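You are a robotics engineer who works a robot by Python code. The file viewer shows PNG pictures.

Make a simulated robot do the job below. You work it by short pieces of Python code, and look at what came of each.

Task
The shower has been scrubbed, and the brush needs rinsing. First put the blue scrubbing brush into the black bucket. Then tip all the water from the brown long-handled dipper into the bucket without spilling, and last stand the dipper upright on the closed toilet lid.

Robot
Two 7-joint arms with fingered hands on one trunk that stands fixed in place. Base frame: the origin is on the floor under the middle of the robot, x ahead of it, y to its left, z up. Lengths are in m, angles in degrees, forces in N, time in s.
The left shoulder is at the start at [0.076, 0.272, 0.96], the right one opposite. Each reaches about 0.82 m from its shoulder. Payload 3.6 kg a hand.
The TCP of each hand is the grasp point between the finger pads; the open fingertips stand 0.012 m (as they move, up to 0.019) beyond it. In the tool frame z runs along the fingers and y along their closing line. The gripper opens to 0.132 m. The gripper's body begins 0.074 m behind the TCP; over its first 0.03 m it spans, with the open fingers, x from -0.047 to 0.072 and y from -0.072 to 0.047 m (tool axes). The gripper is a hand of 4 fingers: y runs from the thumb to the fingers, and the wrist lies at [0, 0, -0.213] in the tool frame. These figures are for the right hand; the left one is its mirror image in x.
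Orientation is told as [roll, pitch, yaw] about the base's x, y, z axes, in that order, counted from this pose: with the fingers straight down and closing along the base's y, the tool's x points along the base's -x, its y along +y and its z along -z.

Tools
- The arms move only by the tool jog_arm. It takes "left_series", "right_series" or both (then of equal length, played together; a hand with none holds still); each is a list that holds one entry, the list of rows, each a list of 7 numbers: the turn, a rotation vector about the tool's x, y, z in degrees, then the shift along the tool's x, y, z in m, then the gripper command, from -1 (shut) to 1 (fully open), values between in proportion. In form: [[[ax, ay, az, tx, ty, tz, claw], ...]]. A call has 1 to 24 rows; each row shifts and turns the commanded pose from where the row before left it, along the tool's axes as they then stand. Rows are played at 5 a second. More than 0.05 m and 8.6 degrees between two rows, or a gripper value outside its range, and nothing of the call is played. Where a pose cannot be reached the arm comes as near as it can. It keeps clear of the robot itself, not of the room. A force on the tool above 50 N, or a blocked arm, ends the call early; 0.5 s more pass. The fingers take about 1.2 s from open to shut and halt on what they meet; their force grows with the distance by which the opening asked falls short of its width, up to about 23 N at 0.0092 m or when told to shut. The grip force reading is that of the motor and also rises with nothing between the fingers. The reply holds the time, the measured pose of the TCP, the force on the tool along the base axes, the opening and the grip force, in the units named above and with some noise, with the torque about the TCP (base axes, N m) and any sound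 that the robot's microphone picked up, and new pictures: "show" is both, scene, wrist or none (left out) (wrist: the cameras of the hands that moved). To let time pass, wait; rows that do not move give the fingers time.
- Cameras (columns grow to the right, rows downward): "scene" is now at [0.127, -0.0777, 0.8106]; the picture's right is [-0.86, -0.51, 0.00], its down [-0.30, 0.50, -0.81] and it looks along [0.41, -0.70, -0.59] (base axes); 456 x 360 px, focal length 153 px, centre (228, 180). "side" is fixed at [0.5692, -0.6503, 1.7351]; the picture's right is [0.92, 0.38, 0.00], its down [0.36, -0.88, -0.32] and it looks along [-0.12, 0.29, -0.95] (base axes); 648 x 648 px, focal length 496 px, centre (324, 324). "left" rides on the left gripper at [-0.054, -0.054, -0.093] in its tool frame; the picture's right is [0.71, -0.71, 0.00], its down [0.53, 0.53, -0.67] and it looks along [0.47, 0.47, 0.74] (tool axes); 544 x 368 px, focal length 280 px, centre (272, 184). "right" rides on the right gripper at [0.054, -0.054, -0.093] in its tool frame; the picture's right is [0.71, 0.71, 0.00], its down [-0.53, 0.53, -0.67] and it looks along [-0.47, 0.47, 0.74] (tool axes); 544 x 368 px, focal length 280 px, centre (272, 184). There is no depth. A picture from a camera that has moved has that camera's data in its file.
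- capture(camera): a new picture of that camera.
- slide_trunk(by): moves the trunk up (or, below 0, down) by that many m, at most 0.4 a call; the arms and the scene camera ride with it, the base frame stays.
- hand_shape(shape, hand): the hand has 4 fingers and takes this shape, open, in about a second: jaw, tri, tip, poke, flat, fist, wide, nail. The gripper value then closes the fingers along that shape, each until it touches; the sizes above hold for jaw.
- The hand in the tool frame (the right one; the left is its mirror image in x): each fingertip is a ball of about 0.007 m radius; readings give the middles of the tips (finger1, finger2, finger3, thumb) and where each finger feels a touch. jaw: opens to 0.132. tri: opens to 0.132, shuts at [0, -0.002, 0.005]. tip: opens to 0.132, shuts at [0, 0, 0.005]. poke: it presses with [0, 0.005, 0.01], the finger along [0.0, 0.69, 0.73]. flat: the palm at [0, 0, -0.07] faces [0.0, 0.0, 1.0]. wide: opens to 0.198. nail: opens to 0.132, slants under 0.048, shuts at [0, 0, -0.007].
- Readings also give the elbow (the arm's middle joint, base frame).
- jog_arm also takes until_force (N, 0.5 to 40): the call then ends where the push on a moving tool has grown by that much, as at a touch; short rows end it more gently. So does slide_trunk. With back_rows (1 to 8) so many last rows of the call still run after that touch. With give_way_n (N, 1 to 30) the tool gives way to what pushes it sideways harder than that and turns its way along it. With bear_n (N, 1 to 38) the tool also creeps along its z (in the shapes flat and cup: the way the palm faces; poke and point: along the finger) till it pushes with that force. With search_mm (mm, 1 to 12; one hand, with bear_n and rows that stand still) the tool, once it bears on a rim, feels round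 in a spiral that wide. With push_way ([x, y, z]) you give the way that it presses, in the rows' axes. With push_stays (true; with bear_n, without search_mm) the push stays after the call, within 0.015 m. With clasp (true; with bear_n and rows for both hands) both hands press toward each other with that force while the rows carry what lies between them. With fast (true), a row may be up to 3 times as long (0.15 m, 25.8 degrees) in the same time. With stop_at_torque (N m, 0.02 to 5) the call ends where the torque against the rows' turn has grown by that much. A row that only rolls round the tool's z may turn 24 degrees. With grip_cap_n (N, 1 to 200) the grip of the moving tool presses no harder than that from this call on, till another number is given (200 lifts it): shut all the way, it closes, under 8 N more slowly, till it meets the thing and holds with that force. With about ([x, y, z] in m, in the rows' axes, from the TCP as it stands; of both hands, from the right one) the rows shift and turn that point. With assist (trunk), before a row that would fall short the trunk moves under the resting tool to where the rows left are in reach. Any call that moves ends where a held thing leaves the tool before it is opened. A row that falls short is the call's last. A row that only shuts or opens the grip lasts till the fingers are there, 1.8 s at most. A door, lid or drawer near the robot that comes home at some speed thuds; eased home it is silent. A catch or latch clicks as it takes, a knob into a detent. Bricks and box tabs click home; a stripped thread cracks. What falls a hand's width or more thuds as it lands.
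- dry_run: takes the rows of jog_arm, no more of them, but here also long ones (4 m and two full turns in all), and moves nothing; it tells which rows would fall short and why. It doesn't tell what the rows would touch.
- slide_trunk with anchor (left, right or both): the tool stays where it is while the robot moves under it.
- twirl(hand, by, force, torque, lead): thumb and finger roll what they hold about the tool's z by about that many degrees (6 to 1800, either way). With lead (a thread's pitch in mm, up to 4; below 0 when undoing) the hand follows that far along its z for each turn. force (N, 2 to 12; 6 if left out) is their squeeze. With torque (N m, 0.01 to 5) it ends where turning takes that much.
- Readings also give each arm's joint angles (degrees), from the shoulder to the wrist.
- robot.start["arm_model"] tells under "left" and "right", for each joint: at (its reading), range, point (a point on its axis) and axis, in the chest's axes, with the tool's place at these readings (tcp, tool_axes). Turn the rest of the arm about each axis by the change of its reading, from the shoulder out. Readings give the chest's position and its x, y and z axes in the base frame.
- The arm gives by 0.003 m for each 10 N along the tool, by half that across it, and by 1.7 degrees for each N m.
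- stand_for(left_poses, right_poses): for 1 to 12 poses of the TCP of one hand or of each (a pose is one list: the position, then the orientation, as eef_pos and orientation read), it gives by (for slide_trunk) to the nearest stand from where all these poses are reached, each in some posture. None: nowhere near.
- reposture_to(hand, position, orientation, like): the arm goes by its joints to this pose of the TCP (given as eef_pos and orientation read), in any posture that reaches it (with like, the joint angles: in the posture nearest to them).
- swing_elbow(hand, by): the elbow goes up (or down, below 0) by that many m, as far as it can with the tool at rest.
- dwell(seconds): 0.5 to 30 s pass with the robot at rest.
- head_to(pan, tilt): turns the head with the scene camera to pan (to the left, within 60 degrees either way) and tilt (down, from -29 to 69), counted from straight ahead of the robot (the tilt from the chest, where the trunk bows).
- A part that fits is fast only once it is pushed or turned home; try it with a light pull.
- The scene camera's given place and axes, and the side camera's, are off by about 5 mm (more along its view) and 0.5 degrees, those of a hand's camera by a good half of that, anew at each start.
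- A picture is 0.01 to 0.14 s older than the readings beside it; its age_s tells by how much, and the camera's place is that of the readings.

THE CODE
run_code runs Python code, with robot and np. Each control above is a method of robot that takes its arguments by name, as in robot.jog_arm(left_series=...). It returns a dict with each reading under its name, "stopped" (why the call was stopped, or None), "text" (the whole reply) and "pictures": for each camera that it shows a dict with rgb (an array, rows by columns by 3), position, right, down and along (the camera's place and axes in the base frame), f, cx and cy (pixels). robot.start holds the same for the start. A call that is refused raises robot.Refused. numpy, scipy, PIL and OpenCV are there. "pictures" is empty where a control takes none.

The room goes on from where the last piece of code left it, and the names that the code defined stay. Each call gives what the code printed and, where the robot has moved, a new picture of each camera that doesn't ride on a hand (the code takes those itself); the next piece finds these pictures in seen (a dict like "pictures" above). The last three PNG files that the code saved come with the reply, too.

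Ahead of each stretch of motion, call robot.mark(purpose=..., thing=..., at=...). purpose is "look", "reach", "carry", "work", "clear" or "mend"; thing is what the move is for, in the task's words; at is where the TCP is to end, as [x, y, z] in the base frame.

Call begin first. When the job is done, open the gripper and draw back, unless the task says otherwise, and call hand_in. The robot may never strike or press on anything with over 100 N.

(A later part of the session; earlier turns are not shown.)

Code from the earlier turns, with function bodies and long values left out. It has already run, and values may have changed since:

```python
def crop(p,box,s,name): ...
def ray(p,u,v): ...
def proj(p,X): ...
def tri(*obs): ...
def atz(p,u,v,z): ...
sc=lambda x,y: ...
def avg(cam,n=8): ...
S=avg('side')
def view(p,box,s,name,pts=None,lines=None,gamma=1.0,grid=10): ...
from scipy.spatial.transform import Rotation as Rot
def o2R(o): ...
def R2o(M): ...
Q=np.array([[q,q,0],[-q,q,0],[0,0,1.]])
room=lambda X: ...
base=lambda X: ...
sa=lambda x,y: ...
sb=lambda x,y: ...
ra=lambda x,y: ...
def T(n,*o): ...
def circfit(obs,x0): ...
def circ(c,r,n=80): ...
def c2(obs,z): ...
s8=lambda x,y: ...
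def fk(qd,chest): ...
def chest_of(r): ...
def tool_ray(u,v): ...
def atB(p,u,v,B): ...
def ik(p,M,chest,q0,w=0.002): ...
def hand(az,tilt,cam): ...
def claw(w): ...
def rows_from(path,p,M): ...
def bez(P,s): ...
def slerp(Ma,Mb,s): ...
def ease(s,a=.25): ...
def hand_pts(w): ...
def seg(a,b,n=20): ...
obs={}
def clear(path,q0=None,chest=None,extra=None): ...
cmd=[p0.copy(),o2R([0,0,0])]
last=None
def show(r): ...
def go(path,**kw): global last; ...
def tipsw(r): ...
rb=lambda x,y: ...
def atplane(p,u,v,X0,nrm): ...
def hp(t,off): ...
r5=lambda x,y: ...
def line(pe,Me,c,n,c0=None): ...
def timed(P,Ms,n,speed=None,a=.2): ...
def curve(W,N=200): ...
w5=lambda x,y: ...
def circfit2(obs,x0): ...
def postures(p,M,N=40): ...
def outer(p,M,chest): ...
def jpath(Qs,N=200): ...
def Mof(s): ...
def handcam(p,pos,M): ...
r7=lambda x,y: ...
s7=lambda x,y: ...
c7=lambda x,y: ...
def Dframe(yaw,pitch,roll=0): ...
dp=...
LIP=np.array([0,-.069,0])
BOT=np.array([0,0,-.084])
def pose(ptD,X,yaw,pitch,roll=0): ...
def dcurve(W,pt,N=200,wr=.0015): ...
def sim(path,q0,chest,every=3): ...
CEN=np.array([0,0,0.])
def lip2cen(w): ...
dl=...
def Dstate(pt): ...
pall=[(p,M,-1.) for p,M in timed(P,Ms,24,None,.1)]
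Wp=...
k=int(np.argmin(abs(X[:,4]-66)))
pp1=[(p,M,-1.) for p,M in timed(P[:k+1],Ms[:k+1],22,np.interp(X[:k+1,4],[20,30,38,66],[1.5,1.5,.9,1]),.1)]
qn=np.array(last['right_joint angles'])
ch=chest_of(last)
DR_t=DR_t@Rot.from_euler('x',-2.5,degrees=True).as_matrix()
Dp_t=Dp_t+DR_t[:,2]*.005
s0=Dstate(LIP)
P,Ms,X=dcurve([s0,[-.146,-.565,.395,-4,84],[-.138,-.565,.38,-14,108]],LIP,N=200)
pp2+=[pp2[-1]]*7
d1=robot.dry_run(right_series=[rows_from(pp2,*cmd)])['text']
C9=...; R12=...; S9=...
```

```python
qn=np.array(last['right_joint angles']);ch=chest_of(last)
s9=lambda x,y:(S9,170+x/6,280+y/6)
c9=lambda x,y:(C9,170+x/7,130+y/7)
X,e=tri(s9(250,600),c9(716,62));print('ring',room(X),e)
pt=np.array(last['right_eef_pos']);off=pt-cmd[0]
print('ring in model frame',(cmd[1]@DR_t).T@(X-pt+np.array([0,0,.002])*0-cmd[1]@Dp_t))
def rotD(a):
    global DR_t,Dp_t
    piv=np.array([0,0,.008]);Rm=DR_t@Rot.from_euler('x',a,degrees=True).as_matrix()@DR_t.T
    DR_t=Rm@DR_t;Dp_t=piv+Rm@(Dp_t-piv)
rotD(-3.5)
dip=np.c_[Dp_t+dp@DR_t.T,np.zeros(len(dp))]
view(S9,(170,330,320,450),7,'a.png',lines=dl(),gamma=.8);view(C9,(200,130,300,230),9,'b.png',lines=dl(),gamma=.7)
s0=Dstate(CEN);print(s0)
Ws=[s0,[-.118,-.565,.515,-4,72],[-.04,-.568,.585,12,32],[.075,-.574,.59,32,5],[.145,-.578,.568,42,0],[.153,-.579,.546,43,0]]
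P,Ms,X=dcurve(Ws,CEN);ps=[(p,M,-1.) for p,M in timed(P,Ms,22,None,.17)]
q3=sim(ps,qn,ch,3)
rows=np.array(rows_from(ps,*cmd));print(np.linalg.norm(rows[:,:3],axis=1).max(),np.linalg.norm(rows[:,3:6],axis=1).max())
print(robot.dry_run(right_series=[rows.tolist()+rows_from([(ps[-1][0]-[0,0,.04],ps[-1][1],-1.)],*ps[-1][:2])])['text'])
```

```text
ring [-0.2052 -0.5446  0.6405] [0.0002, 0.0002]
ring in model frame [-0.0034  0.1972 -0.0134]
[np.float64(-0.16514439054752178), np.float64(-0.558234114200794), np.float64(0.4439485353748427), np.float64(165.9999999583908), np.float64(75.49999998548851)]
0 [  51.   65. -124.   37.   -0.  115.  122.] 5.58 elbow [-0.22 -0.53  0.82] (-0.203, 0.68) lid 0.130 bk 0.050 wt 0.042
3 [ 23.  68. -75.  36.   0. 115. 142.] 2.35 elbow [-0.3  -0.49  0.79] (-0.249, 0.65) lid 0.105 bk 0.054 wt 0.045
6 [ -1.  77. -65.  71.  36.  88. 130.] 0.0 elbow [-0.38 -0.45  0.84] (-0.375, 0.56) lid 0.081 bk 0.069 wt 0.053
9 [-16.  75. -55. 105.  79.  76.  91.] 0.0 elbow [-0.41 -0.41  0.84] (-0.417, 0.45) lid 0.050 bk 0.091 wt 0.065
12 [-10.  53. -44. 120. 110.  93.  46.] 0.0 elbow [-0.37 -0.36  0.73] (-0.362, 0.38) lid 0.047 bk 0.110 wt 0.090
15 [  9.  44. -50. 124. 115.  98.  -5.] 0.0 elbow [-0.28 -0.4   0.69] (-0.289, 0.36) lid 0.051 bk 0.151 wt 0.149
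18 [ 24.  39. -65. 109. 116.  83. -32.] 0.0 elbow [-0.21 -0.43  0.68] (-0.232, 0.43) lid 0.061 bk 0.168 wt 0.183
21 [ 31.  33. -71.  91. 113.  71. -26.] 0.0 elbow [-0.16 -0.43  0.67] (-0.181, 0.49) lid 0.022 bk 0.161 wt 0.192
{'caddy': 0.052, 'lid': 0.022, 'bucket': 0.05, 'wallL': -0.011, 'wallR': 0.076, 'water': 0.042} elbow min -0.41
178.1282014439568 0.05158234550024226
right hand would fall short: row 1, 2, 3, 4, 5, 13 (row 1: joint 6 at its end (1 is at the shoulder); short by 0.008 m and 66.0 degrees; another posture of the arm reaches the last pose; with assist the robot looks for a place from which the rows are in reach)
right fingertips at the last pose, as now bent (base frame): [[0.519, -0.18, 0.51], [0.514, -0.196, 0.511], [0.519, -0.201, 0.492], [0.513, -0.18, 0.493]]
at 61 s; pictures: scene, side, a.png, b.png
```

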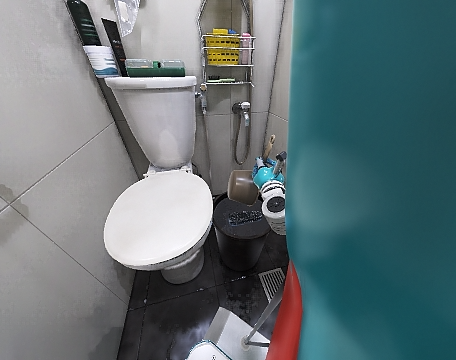

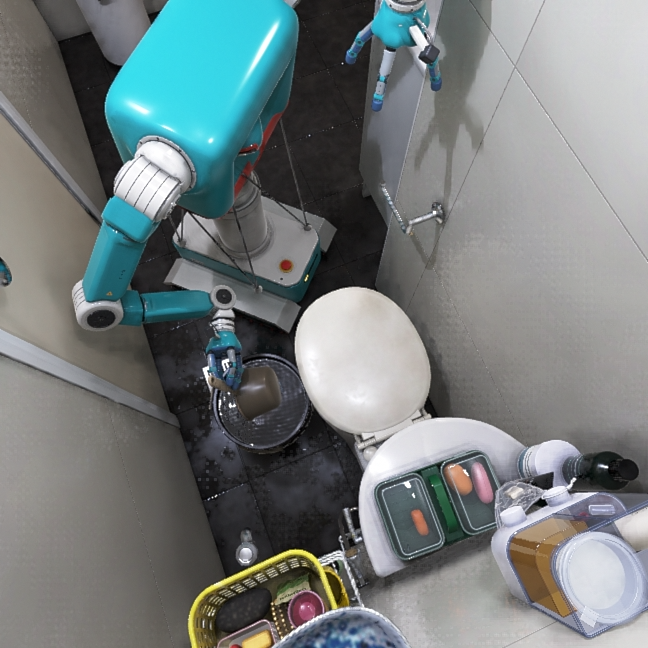

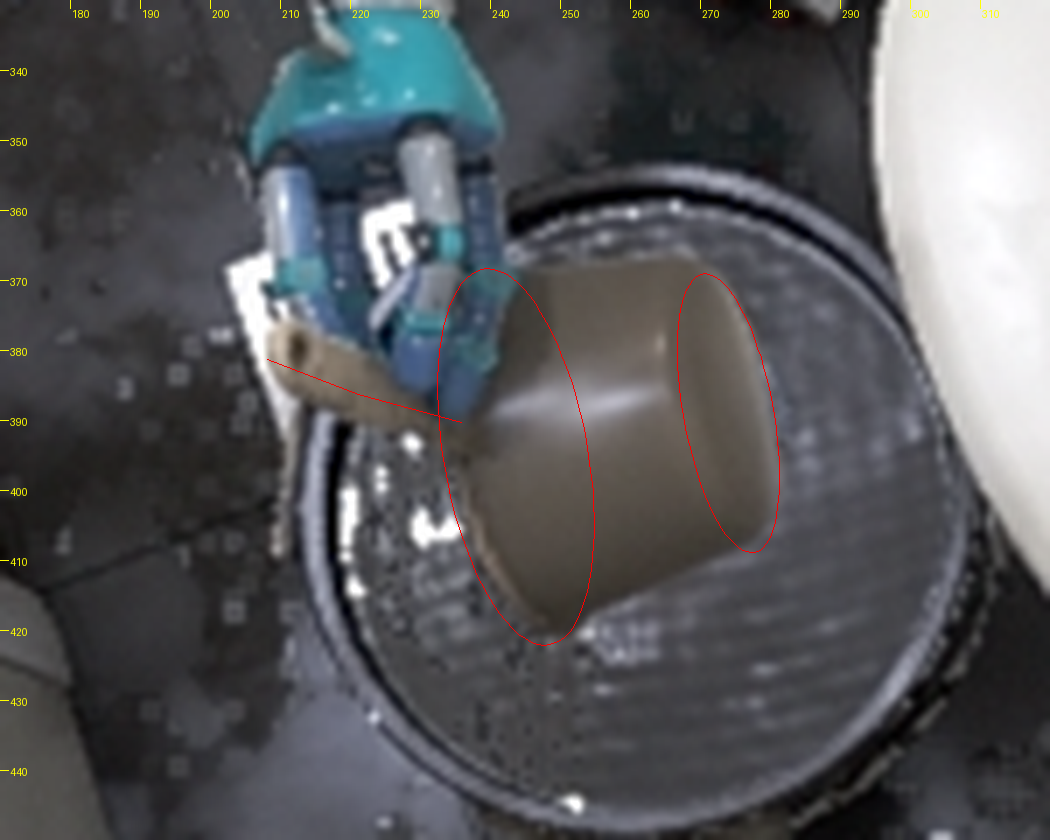

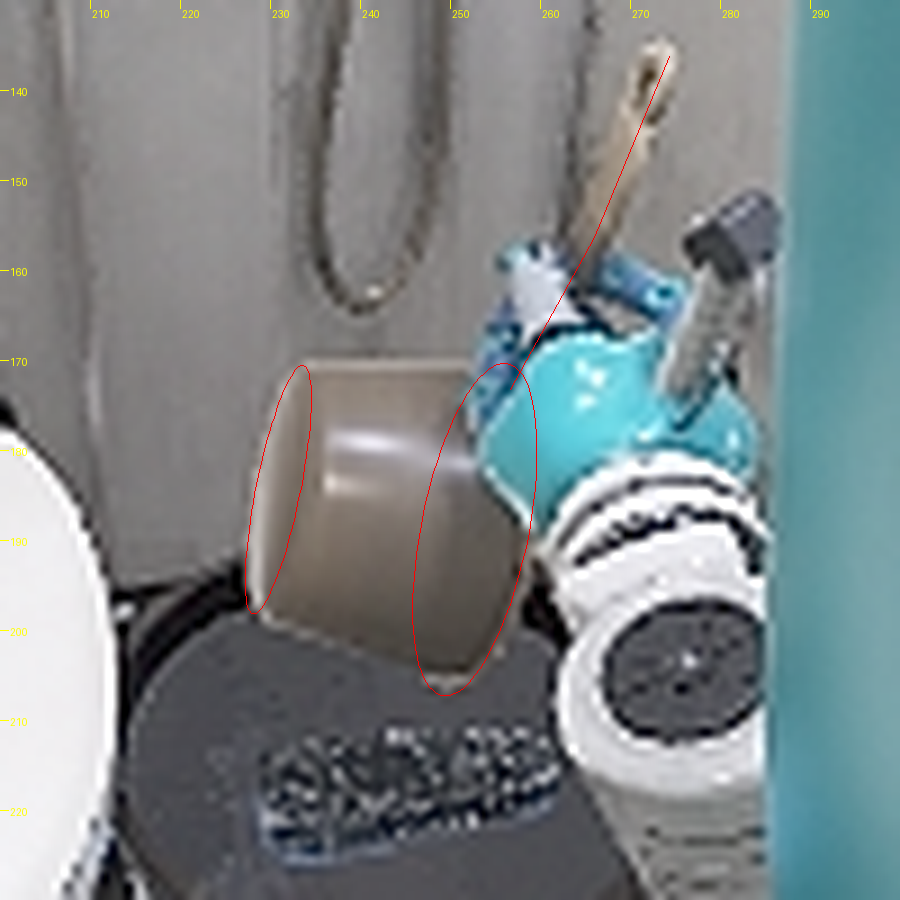

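```python
rotD(-.8);dip=np.c_[Dp_t+dp@DR_t.T,np.zeros(len(dp))]
def Dstate(pt):
    D=Q@cmd[1]@DR_t;yaw=np.degrees(np.arctan2(D[1,0],D[0,0]))+90;pitch=np.degrees(np.arctan2(D[2,1],D[2,2]))
    return [*room(cmd[0]+cmd[1]@Dp_t+cmd[1]@DR_t@pt),yaw,pitch]
s0=Dstate(CEN);print(s0)
Ws=[s0,[-.118,-.565,.515,-4,72],[-.04,-.568,.585,12,32],[.075,-.574,.59,32,5],[.145,-.578,.568,42,0],[.153,-.579,.546,43,0]]
P,Ms,X=dcurve(Ws,CEN);ps=[(p,M,-1.) for p,M in timed(P,Ms,22,None,.17)]
q3=sim(ps,qn,ch,3)
rows=np.array(rows_from(ps,*cmd));print(np.linalg.norm(rows[:,:3],axis=1).round(1),np.linalg.norm(rows[:,3:6],axis=1).max())
print(robot.dry_run(right_series=[rows.tolist()+rows_from([(ps[-1][0]-[0,0,.04],ps[-1][1],-1.)],*ps[-1][:2])])['text'])
```

```text
[np.float64(-0.16663250003745878), np.float64(-0.5578685880405628), np.float64(0.4436171465974995), np.float64(-14.010662862683915), np.float64(103.69442289503426)]
0 [-16.  43. -36. 110. 111.  99.  81.] 0.0 elbow [-0.37 -0.31  0.71] (-0.352, 0.42) lid 0.059 bk 0.100 wt 0.047
3 [-12.  45. -38. 117. 112.  99.  61.] 0.0 elbow [-0.36 -0.33  0.71] (-0.348, 0.39) lid 0.047 bk 0.110 wt 0.076
6 [ -3.  46. -42. 122. 113.  99.  32.] 0.0 elbow [-0.34 -0.36  0.7 ] (-0.329, 0.37) lid 0.040 bk 0.119 wt 0.111
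9 [  5.  45. -47. 124. 114.  99.   6.] 0.0 elbow [-0.3  -0.39  0.69] (-0.303, 0.36) lid 0.046 bk 0.141 wt 0.136
12 [ 13.  43. -54. 121. 115.  95. -13.] 0.0 elbow [-0.27 -0.41  0.68] (-0.277, 0.37) lid 0.053 bk 0.156 wt 0.156
15 [ 19.  40. -61. 114. 116.  88. -26.] 0.0 elbow [-0.23 -0.42  0.68] (-0.249, 0.41) lid 0.055 bk 0.160 wt 0.168
18 [ 28.  37. -68. 102. 116.  76. -32.] 0.0 elbow [-0.19 -0.43  0.68] (-0.209, 0.45) lid 0.057 bk 0.175 wt 0.199
21 [ 30.  33. -71.  91. 113.  71. -25.] 0.0 elbow [-0.16 -0.43  0.67] (-0.181, 0.49) lid 0.022 bk 0.161 wt 0.192
{'lid': 0.022, 'bucket': 0.1, 'wallR': 0.076, 'water': 0.047} elbow min -0.374
[0.9 2.8 4.6 6.4 6.9 6.9 6.9 6.9 6.9 6.9 6.9 6.9 6.9 6.9 6.9 6.9 6.9 6.9 6.4 3.6 0.7 0.1] 0.03477626010346418
every row is in reach
right fingertips at the last pose, as now bent (base frame): [[0.519, -0.18, 0.511], [0.514, -0.196, 0.512], [0.519, -0.201, 0.493], [0.513, -0.18, 0.493]]
at 61 s; pictures: scene, side
```

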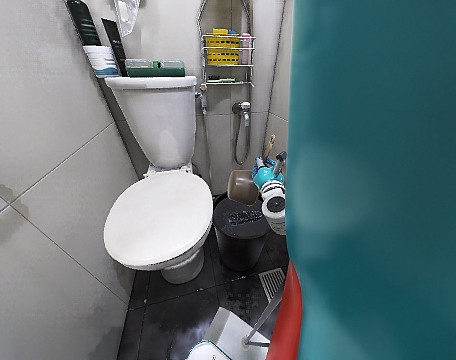

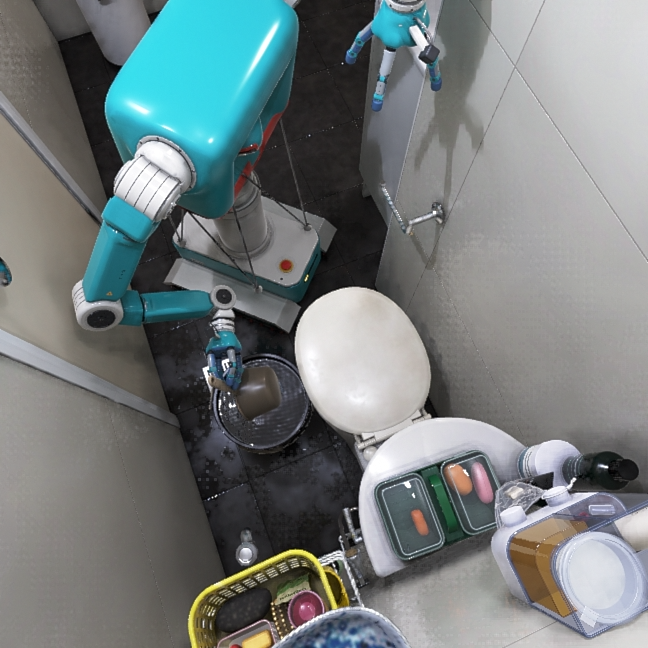

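```python
Ws=[s0,[-.118,-.565,.515,-4,72],[-.04,-.568,.585,12,32],[.075,-.574,.595,32,5],[.145,-.578,.575,42,0],[.153,-.579,.555,43,0]]
P,Ms,X=dcurve(Ws,CEN);ps=[(p,M,-1.) for p,M in timed(P,Ms,22,None,.17)]
robot.mark(purpose='carry',thing='brown long-handled dipper',at=[float(x) for x in P[-1]-[0,0,.03]])
r=go(ps)
off=np.array(last['right_eef_pos'])-cmd[0]
S10=avg('side',4);S10['cx']=S['cx'];S10['cy']=S['cy'];view(S10,(280,260,440,420),7,'a.png',lines=dl(),gamma=.9)
C10=avg('scene',6);view(C10,(70,140,220,290),7,'b.png',lines=dl(),gamma=.9)
R13=avg('right',2);view(R13,(0,0,544,368),2,'c.png',gamma=.8,grid=50,lines=dl())
```

```text
t 65.8 stop None room [ 0.2283 -0.493   0.5507] err [-0.0003  0.0015 -0.0001] angerr 0.35
  right_force [-0.3, 0.0, -0.5]
  right_ft_torque [0.08, -0.04, -0.01]
  right_width 0.0112
  right_finger_force 22.9
  right_fingertips [[0.0125, 0.0002, 0.0087], [-0.0007, 0.0109, 0.0043], [-0.0164, 0.0004, 0.0086], [-0.0005, -0.0131, 0.0023]]
  right_joint angles [27.6, 33.3, -66.3, 94.1, 111.9, 68.1, -28.5]
  elbow [-0.1692 -0.4209  0.6674] chest [0.0377, -0.0011, 0.931]
right_touch: [[0.01, -0.003, 0.0094], [-0.0036, 0.0078, 0.0056], [-0.0148, 0.0032, 0.0105], [0.0016, -0.0117, 0.003]]
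right joints allow a turn about the tool's z of: [200.0, -180.0]
at 66 s; pictures: scene, side, a.png, b.png, c.png
```

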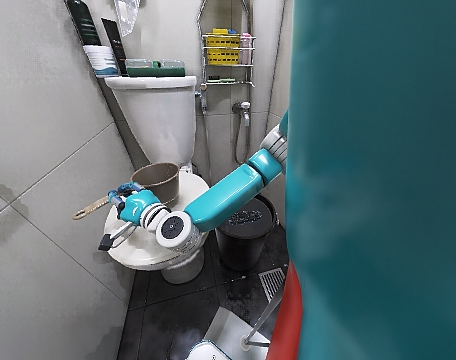

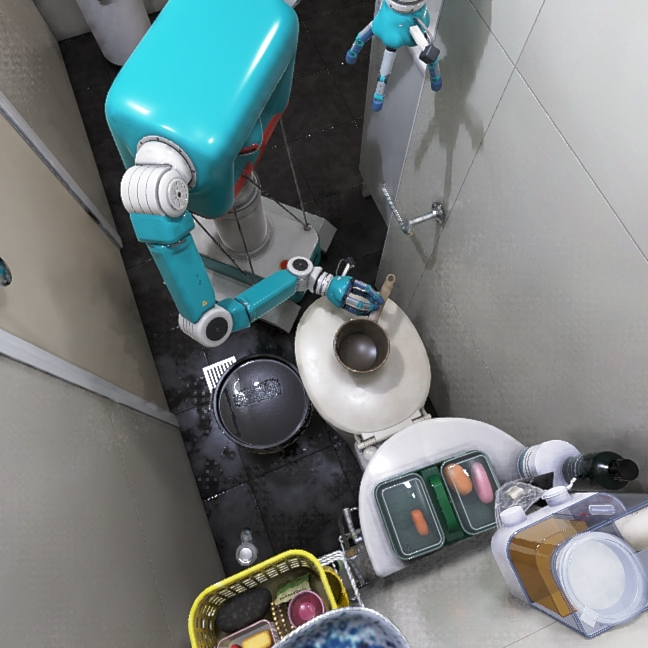

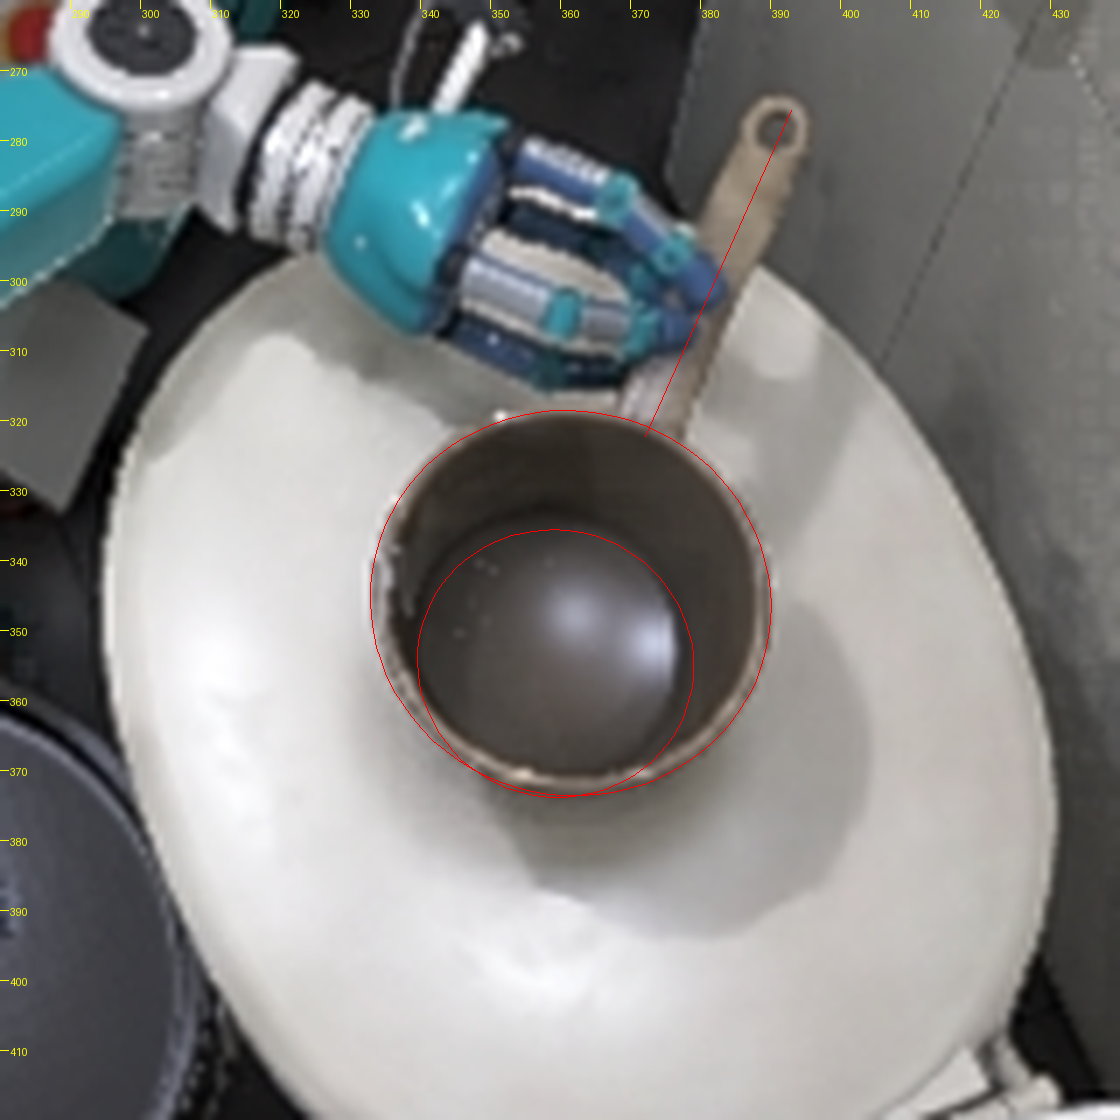

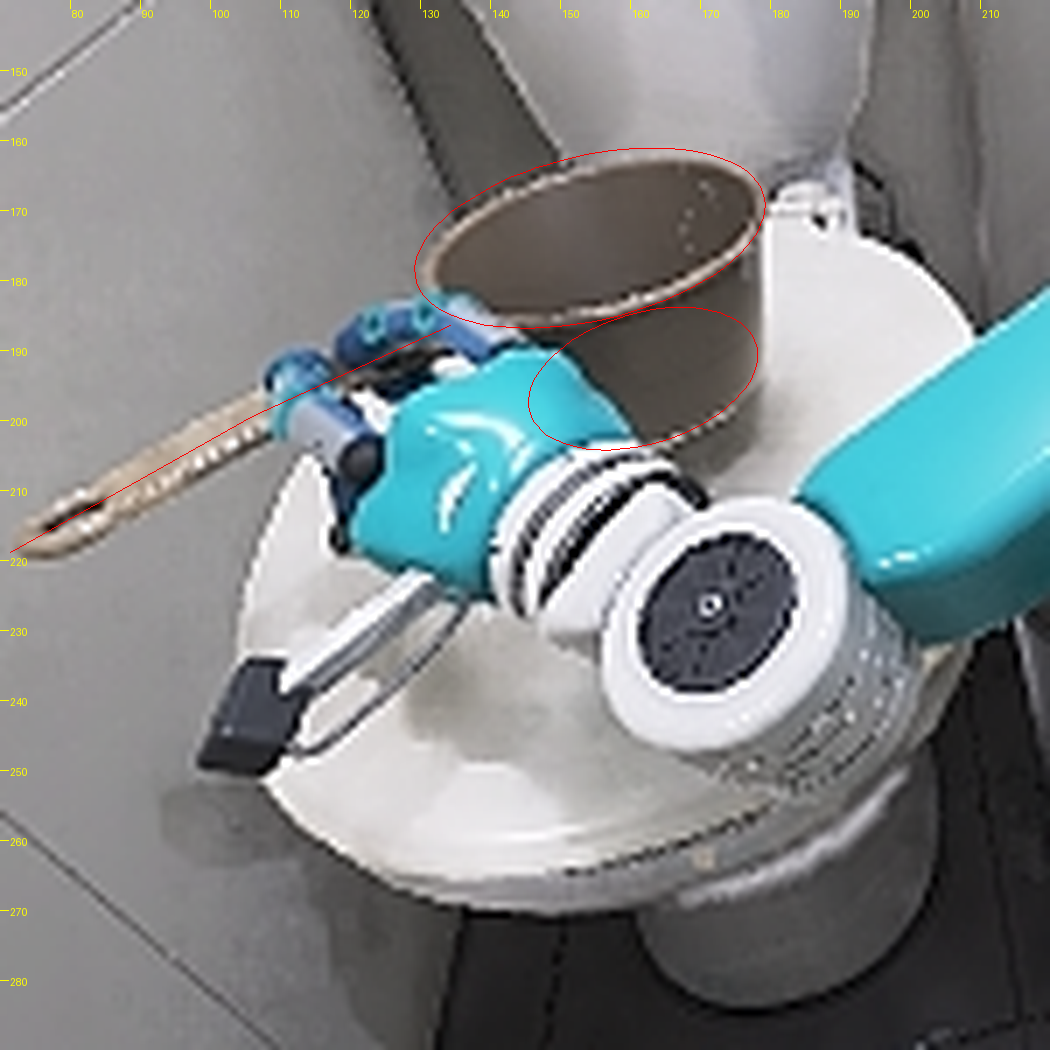

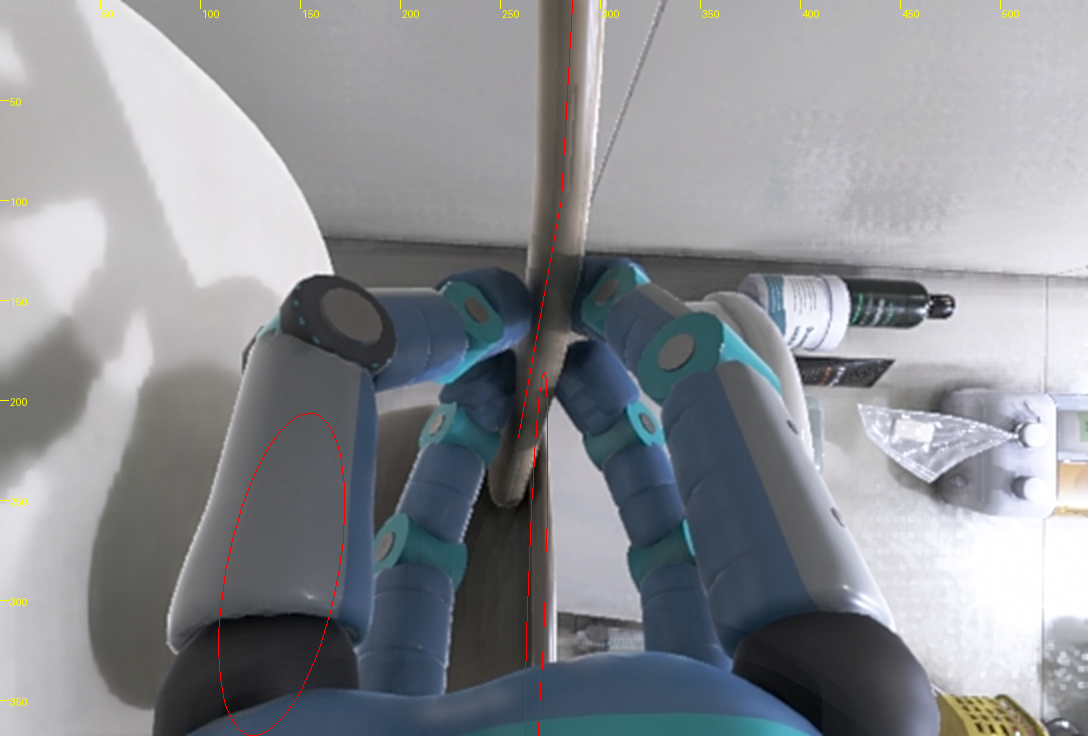

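```python
p0_=cmd[0].copy()
dz=np.cumsum([.004,.005,.005,.005]+[.003]*11)
r=go([(p0_-[0,0,z],cmd[1],-1.) for z in dz],until_force=2.5)
print('bottom z',room(np.array(last['right_eef_pos'])+cmd[1]@(Dp_t+DR_t@BOT)))
off=np.array(last['right_eef_pos'])-cmd[0]
C10=avg('scene',4);view(C10,(70,140,220,290),7,'b.png',lines=dl(),gamma=.9)
R13=avg('right',2);view(R13,(0,0,544,368),2,'c.png',gamma=.8,grid=50,lines=dl())
```

```text
t 68.8 stop stopped in row 13 (right hand): the force on the tool changed by as much as was asked; the commanded pose now lies on the row's line, as far along as the tool got room [ 0.2271 -0.4943  0.5137] err [0. 0. 0.] angerr 0.0
  right_force [0.0, 0.5, 0.2]
  right_ft_torque [-0.02, -0.04, 0.0]
  right_width 0.0115
  right_finger_force 22.3
  right_fingertips [[0.0125, 0.0002, 0.0087], [-0.0007, 0.0109, 0.0043], [-0.0164, 0.0004, 0.0086], [-0.0005, -0.0131, 0.0023]]
  right_joint angles [27.8, 30.0, -68.3, 84.4, 107.8, 67.8, -21.5]
  elbow [-0.1632 -0.4094  0.6597] chest [0.0376, -0.0011, 0.9308]
right_touch: [[0.009, -0.0016, 0.0095], [-0.0029, 0.0088, 0.0068], [-0.0143, 0.0031, 0.0101], [0.0021, -0.0111, 0.0032]]
right joints allow a turn about the tool's z of: [190.0, -180.0]
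stopped in row 13 (right hand): the force on the tool changed by as much as was asked; the commanded pose now lies on the row's line, as far along as the tool got
bottom z [ 0.1524 -0.5797  0.4349]
at 69 s; pictures: scene, side, b.png, c.png
```

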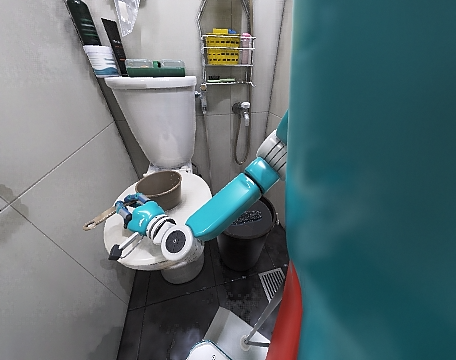

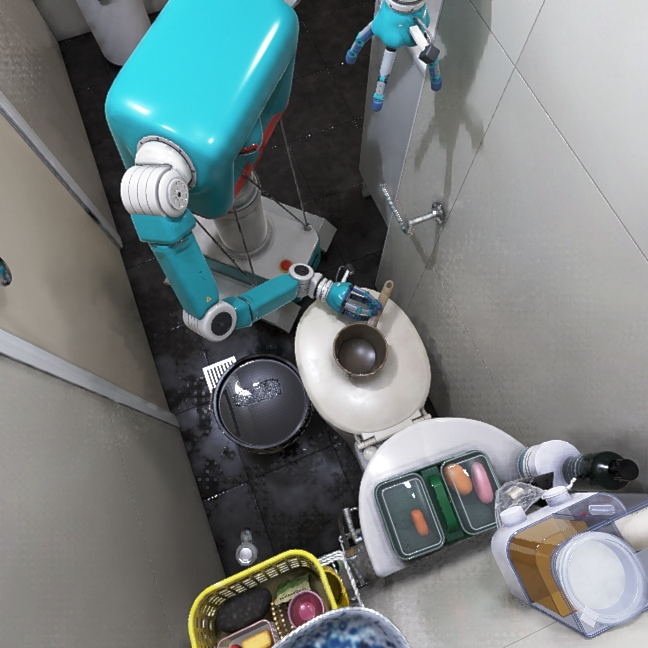

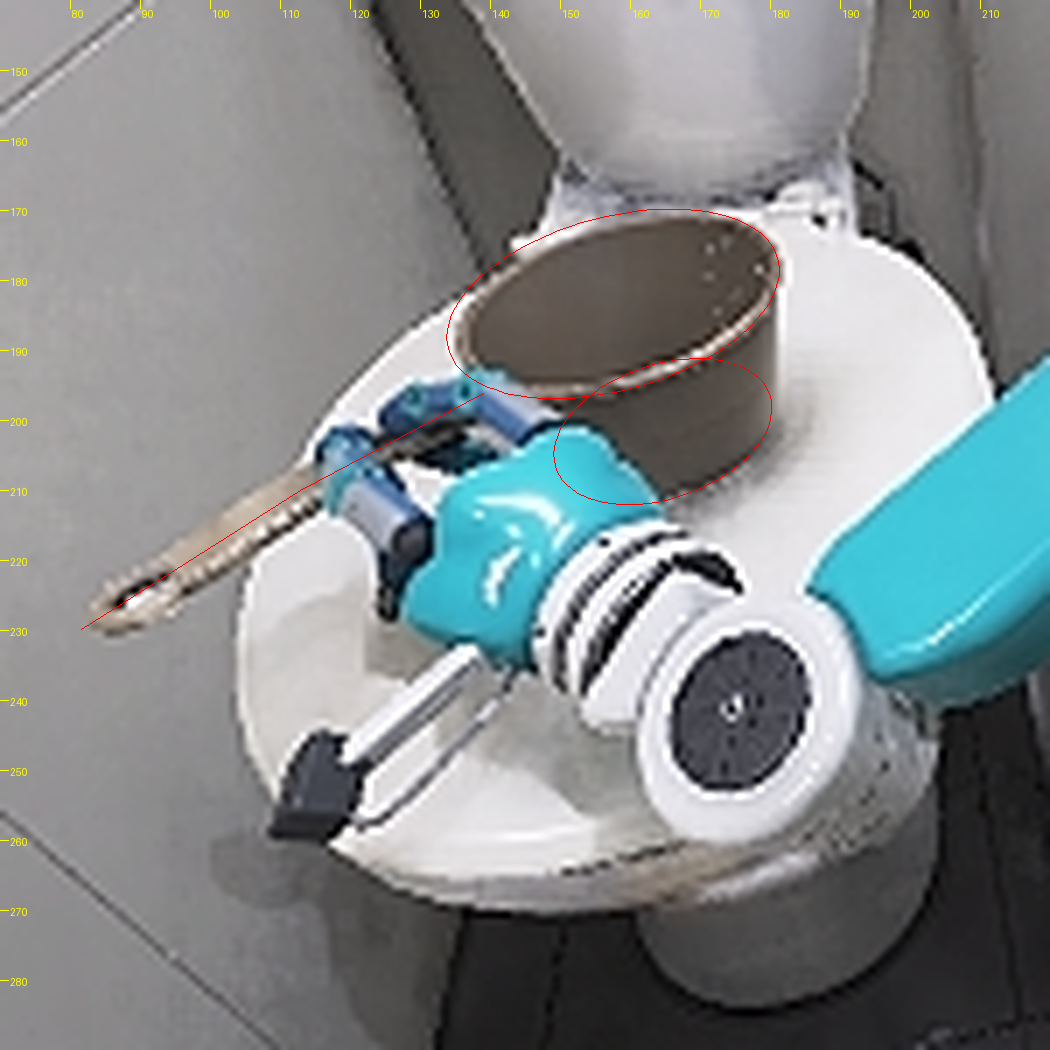

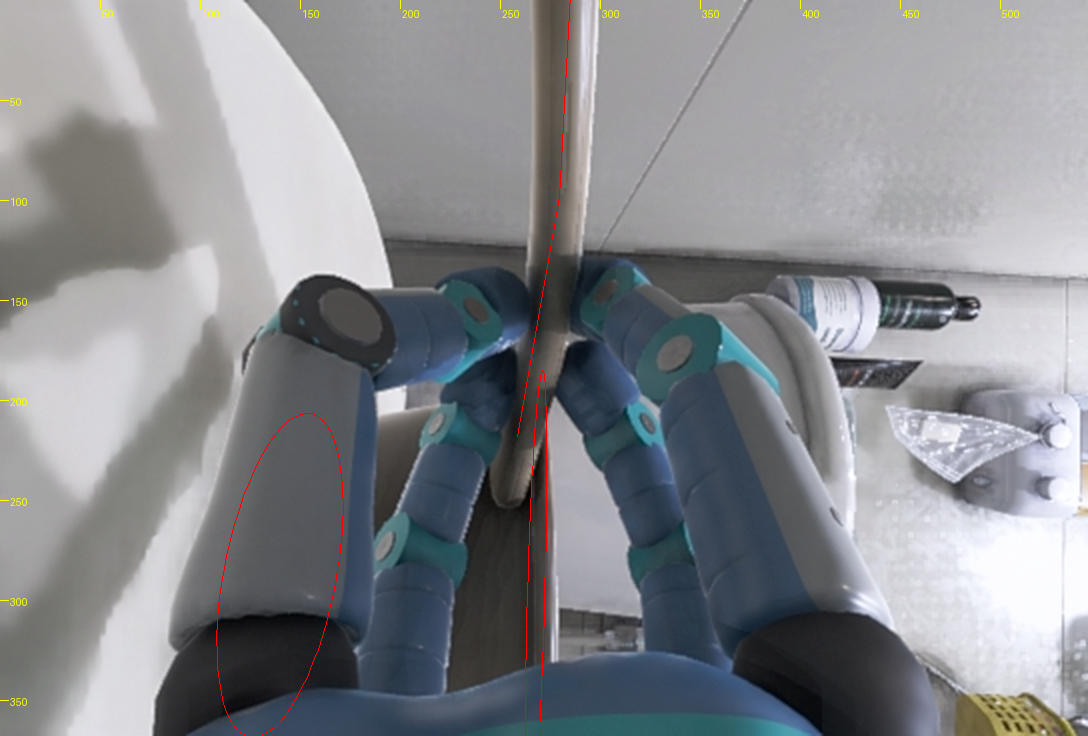

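```python
zt=cmd[1][:,2]
pend=cmd[0]-zt*.10+np.array([0,0,.15])
robot.mark(purpose='clear',thing='brown long-handled dipper',at=[float(x) for x in pend])
r=go([(cmd[0],cmd[1],claw(.04))])
C10=avg('scene',2);view(C10,(70,140,220,290),7,'b.png',lines=dl(),gamma=.9)
R13=avg('right',2);view(R13,(0,0,544,368),2,'c.png',gamma=.8,grid=50,lines=dl())
DLfinal=dl()
```

```text
t 70.5 stop None room [ 0.2268 -0.4946  0.5135] err [ 0.     -0.0003 -0.0002] angerr 0.38
  right_force [-0.7, 0.0, 0.8]
  right_ft_torque [-0.01, 0.01, 0.0]
  right_width 0.0413
  right_finger_force 0.1
  right_fingertips [[0.0268, -0.0006, 0.0049], [0.0005, 0.027, 0.0045], [-0.0279, -0.0002, 0.0057], [0.0001, -0.0265, 0.0047]]
  right_joint angles [27.8, 30.1, -68.2, 84.6, 108.0, 67.8, -21.4]
  elbow [-0.1632 -0.4094  0.6597] chest [0.0377, -0.0011, 0.9308]
right_mean force: [-0.01, 0.2, 0.19]
right joints allow a turn about the tool's z of: [190.0, -180.0]
at 70 s; pictures: scene, side, b.png, c.png
```

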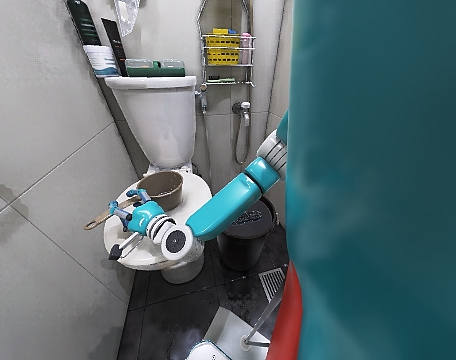

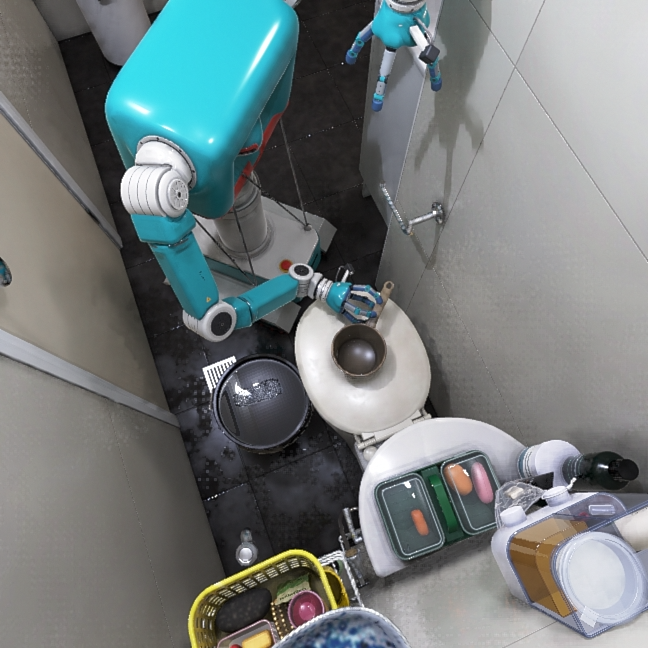

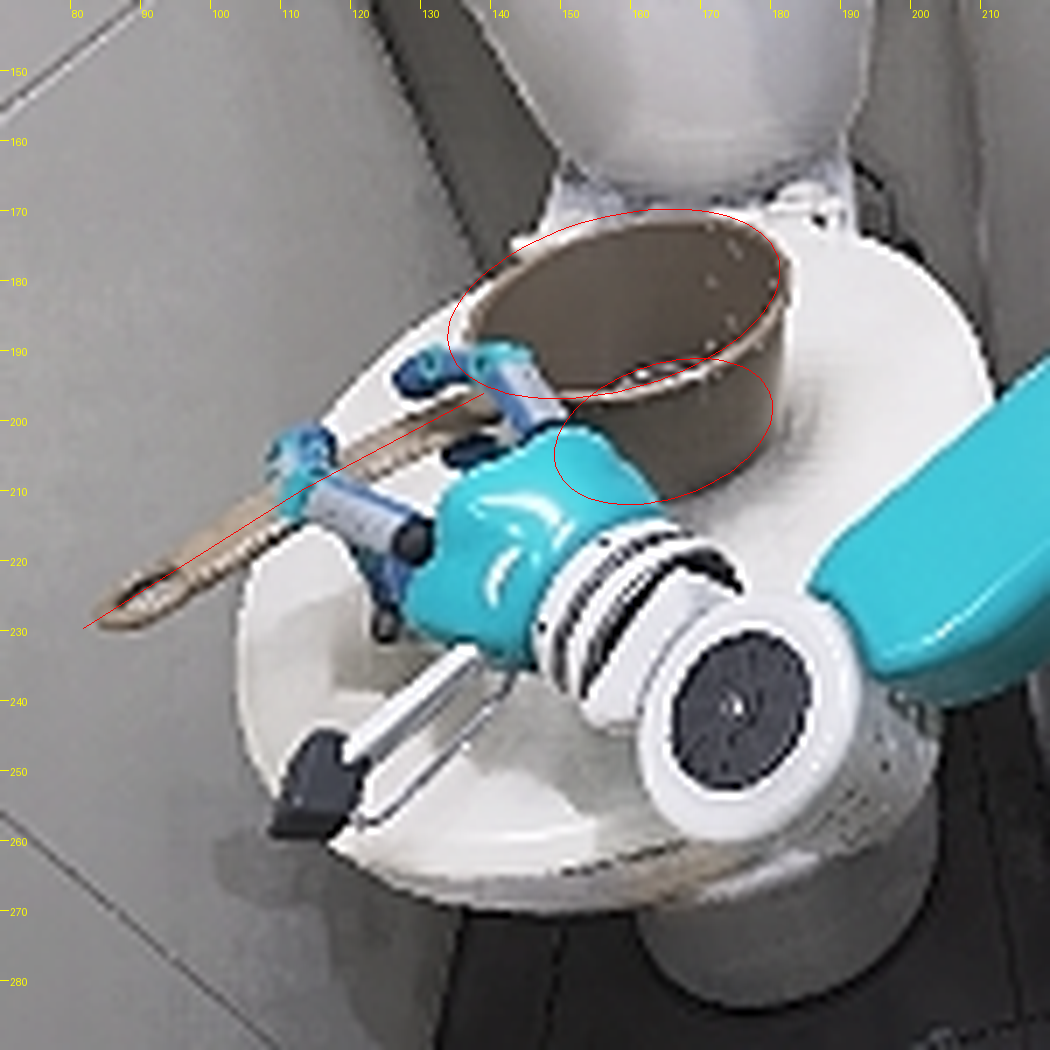

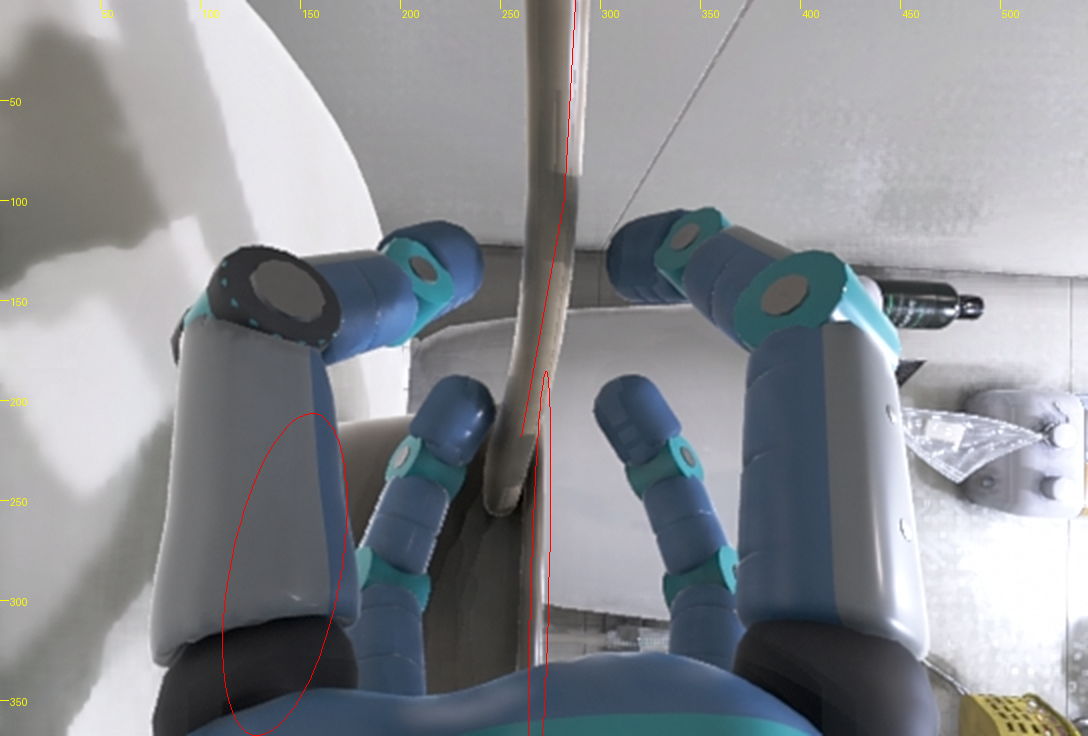

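```python
qn=np.array(last['right_joint angles']);ch=chest_of(last)
obs['dipper']=room(cmd[0]+dip[:,:3]@cmd[1].T+np.array([0,0,-.002]))
p0_=cmd[0].copy();up=np.array([0,0,1.])
ctrl=[p0_,p0_-zt*.06,p0_-zt*.075,p0_-zt*.075+up*.07,p0_-zt*.06+up*.16]
n=11
path=[(bez(ctrl,ease(i/n,.25)),cmd[1],claw(np.interp(i,[4,10],[.04,.132]))) for i in range(1,n+1)]
o,qs=clear(path,qn,ch);print(o,qs[-1])
print([clear([x])[0]['dipper'][0] for x in path]);print([clear([x])[0]['lid'][0] for x in path])
d1=robot.dry_run(right_series=[rows_from(path,*cmd)])['text'];print(d1)
if d1.startswith('every') and min(clear([x])[0]['dipper'][0] for x in path[3:])>.008:
    robot.mark(purpose='clear',thing='brown long-handled dipper',at=[float(x) for x in path[-1][0]])
    r=go(path)
    S11=avg('side',4);view(S11,(180,250,520,590),3,'a.png',gamma=.75,grid=50)
    view(S,(180,250,520,590),3,'b.png',gamma=.75,grid=50)
    C11=avg('scene',4);view(C11,(60,0,300,330),4,'c.png',gamma=.75,grid=50)
```

```text
{'tank': (0.324, 10), 'boxes': (0.396, 10), 'caddy': (0.37, 10), 'lid': (0.022, 0), 'bucket': (0.181, 0), 'wallL': (0.156, 7), 'wallR': (0.137, 0), 'knob': (0.213, 8), 'tankbody': (0.311, 0), 'water': (0.209, 0), 'dipper': (0.01, 0)} (array([ 24.,  42., -64., 126., 119.,  78., -51.]), np.float64(0.0), array([-0.22, -0.44,  0.69]))
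[0.01, 0.011, 0.022, 0.029, 0.028, 0.026, 0.033, 0.053, 0.078, 0.095, 0.103]
[0.022, 0.03, 0.036, 0.042, 0.051, 0.067, 0.091, 0.117, 0.146, 0.163, 0.17]
every row is in reach
right fingertips at the last pose, as now bent (base frame): [[0.455, -0.169, 0.692], [0.454, -0.207, 0.694], [0.455, -0.209, 0.656], [0.455, -0.171, 0.654]]
t 73.1 stop None room [ 0.1841 -0.4501  0.6754] err [-0.0016 -0.0003  0.0019] angerr 0.38
  right_force [0.0, -0.9, 0.7]
  right_ft_torque [0.01, 0.02, 0.02]
  right_width 0.1314
  right_finger_force 0.1
  right_fingertips [[0.0723, -0.0008, 0.0045], [0.0001, 0.0734, 0.0044], [-0.0728, 0.0007, 0.0052], [0.0002, -0.0725, 0.0059]]
  right_joint angles [23.5, 41.7, -63.4, 127.2, 119.4, 77.4, -51.9]
  elbow [-0.218  -0.4355  0.6874] chest [0.0375, -0.0011, 0.9311]
right joints allow a turn about the tool's z of: [280.0, -150.0]
at 73 s; pictures: scene, side, a.png, b.png, c.png
```

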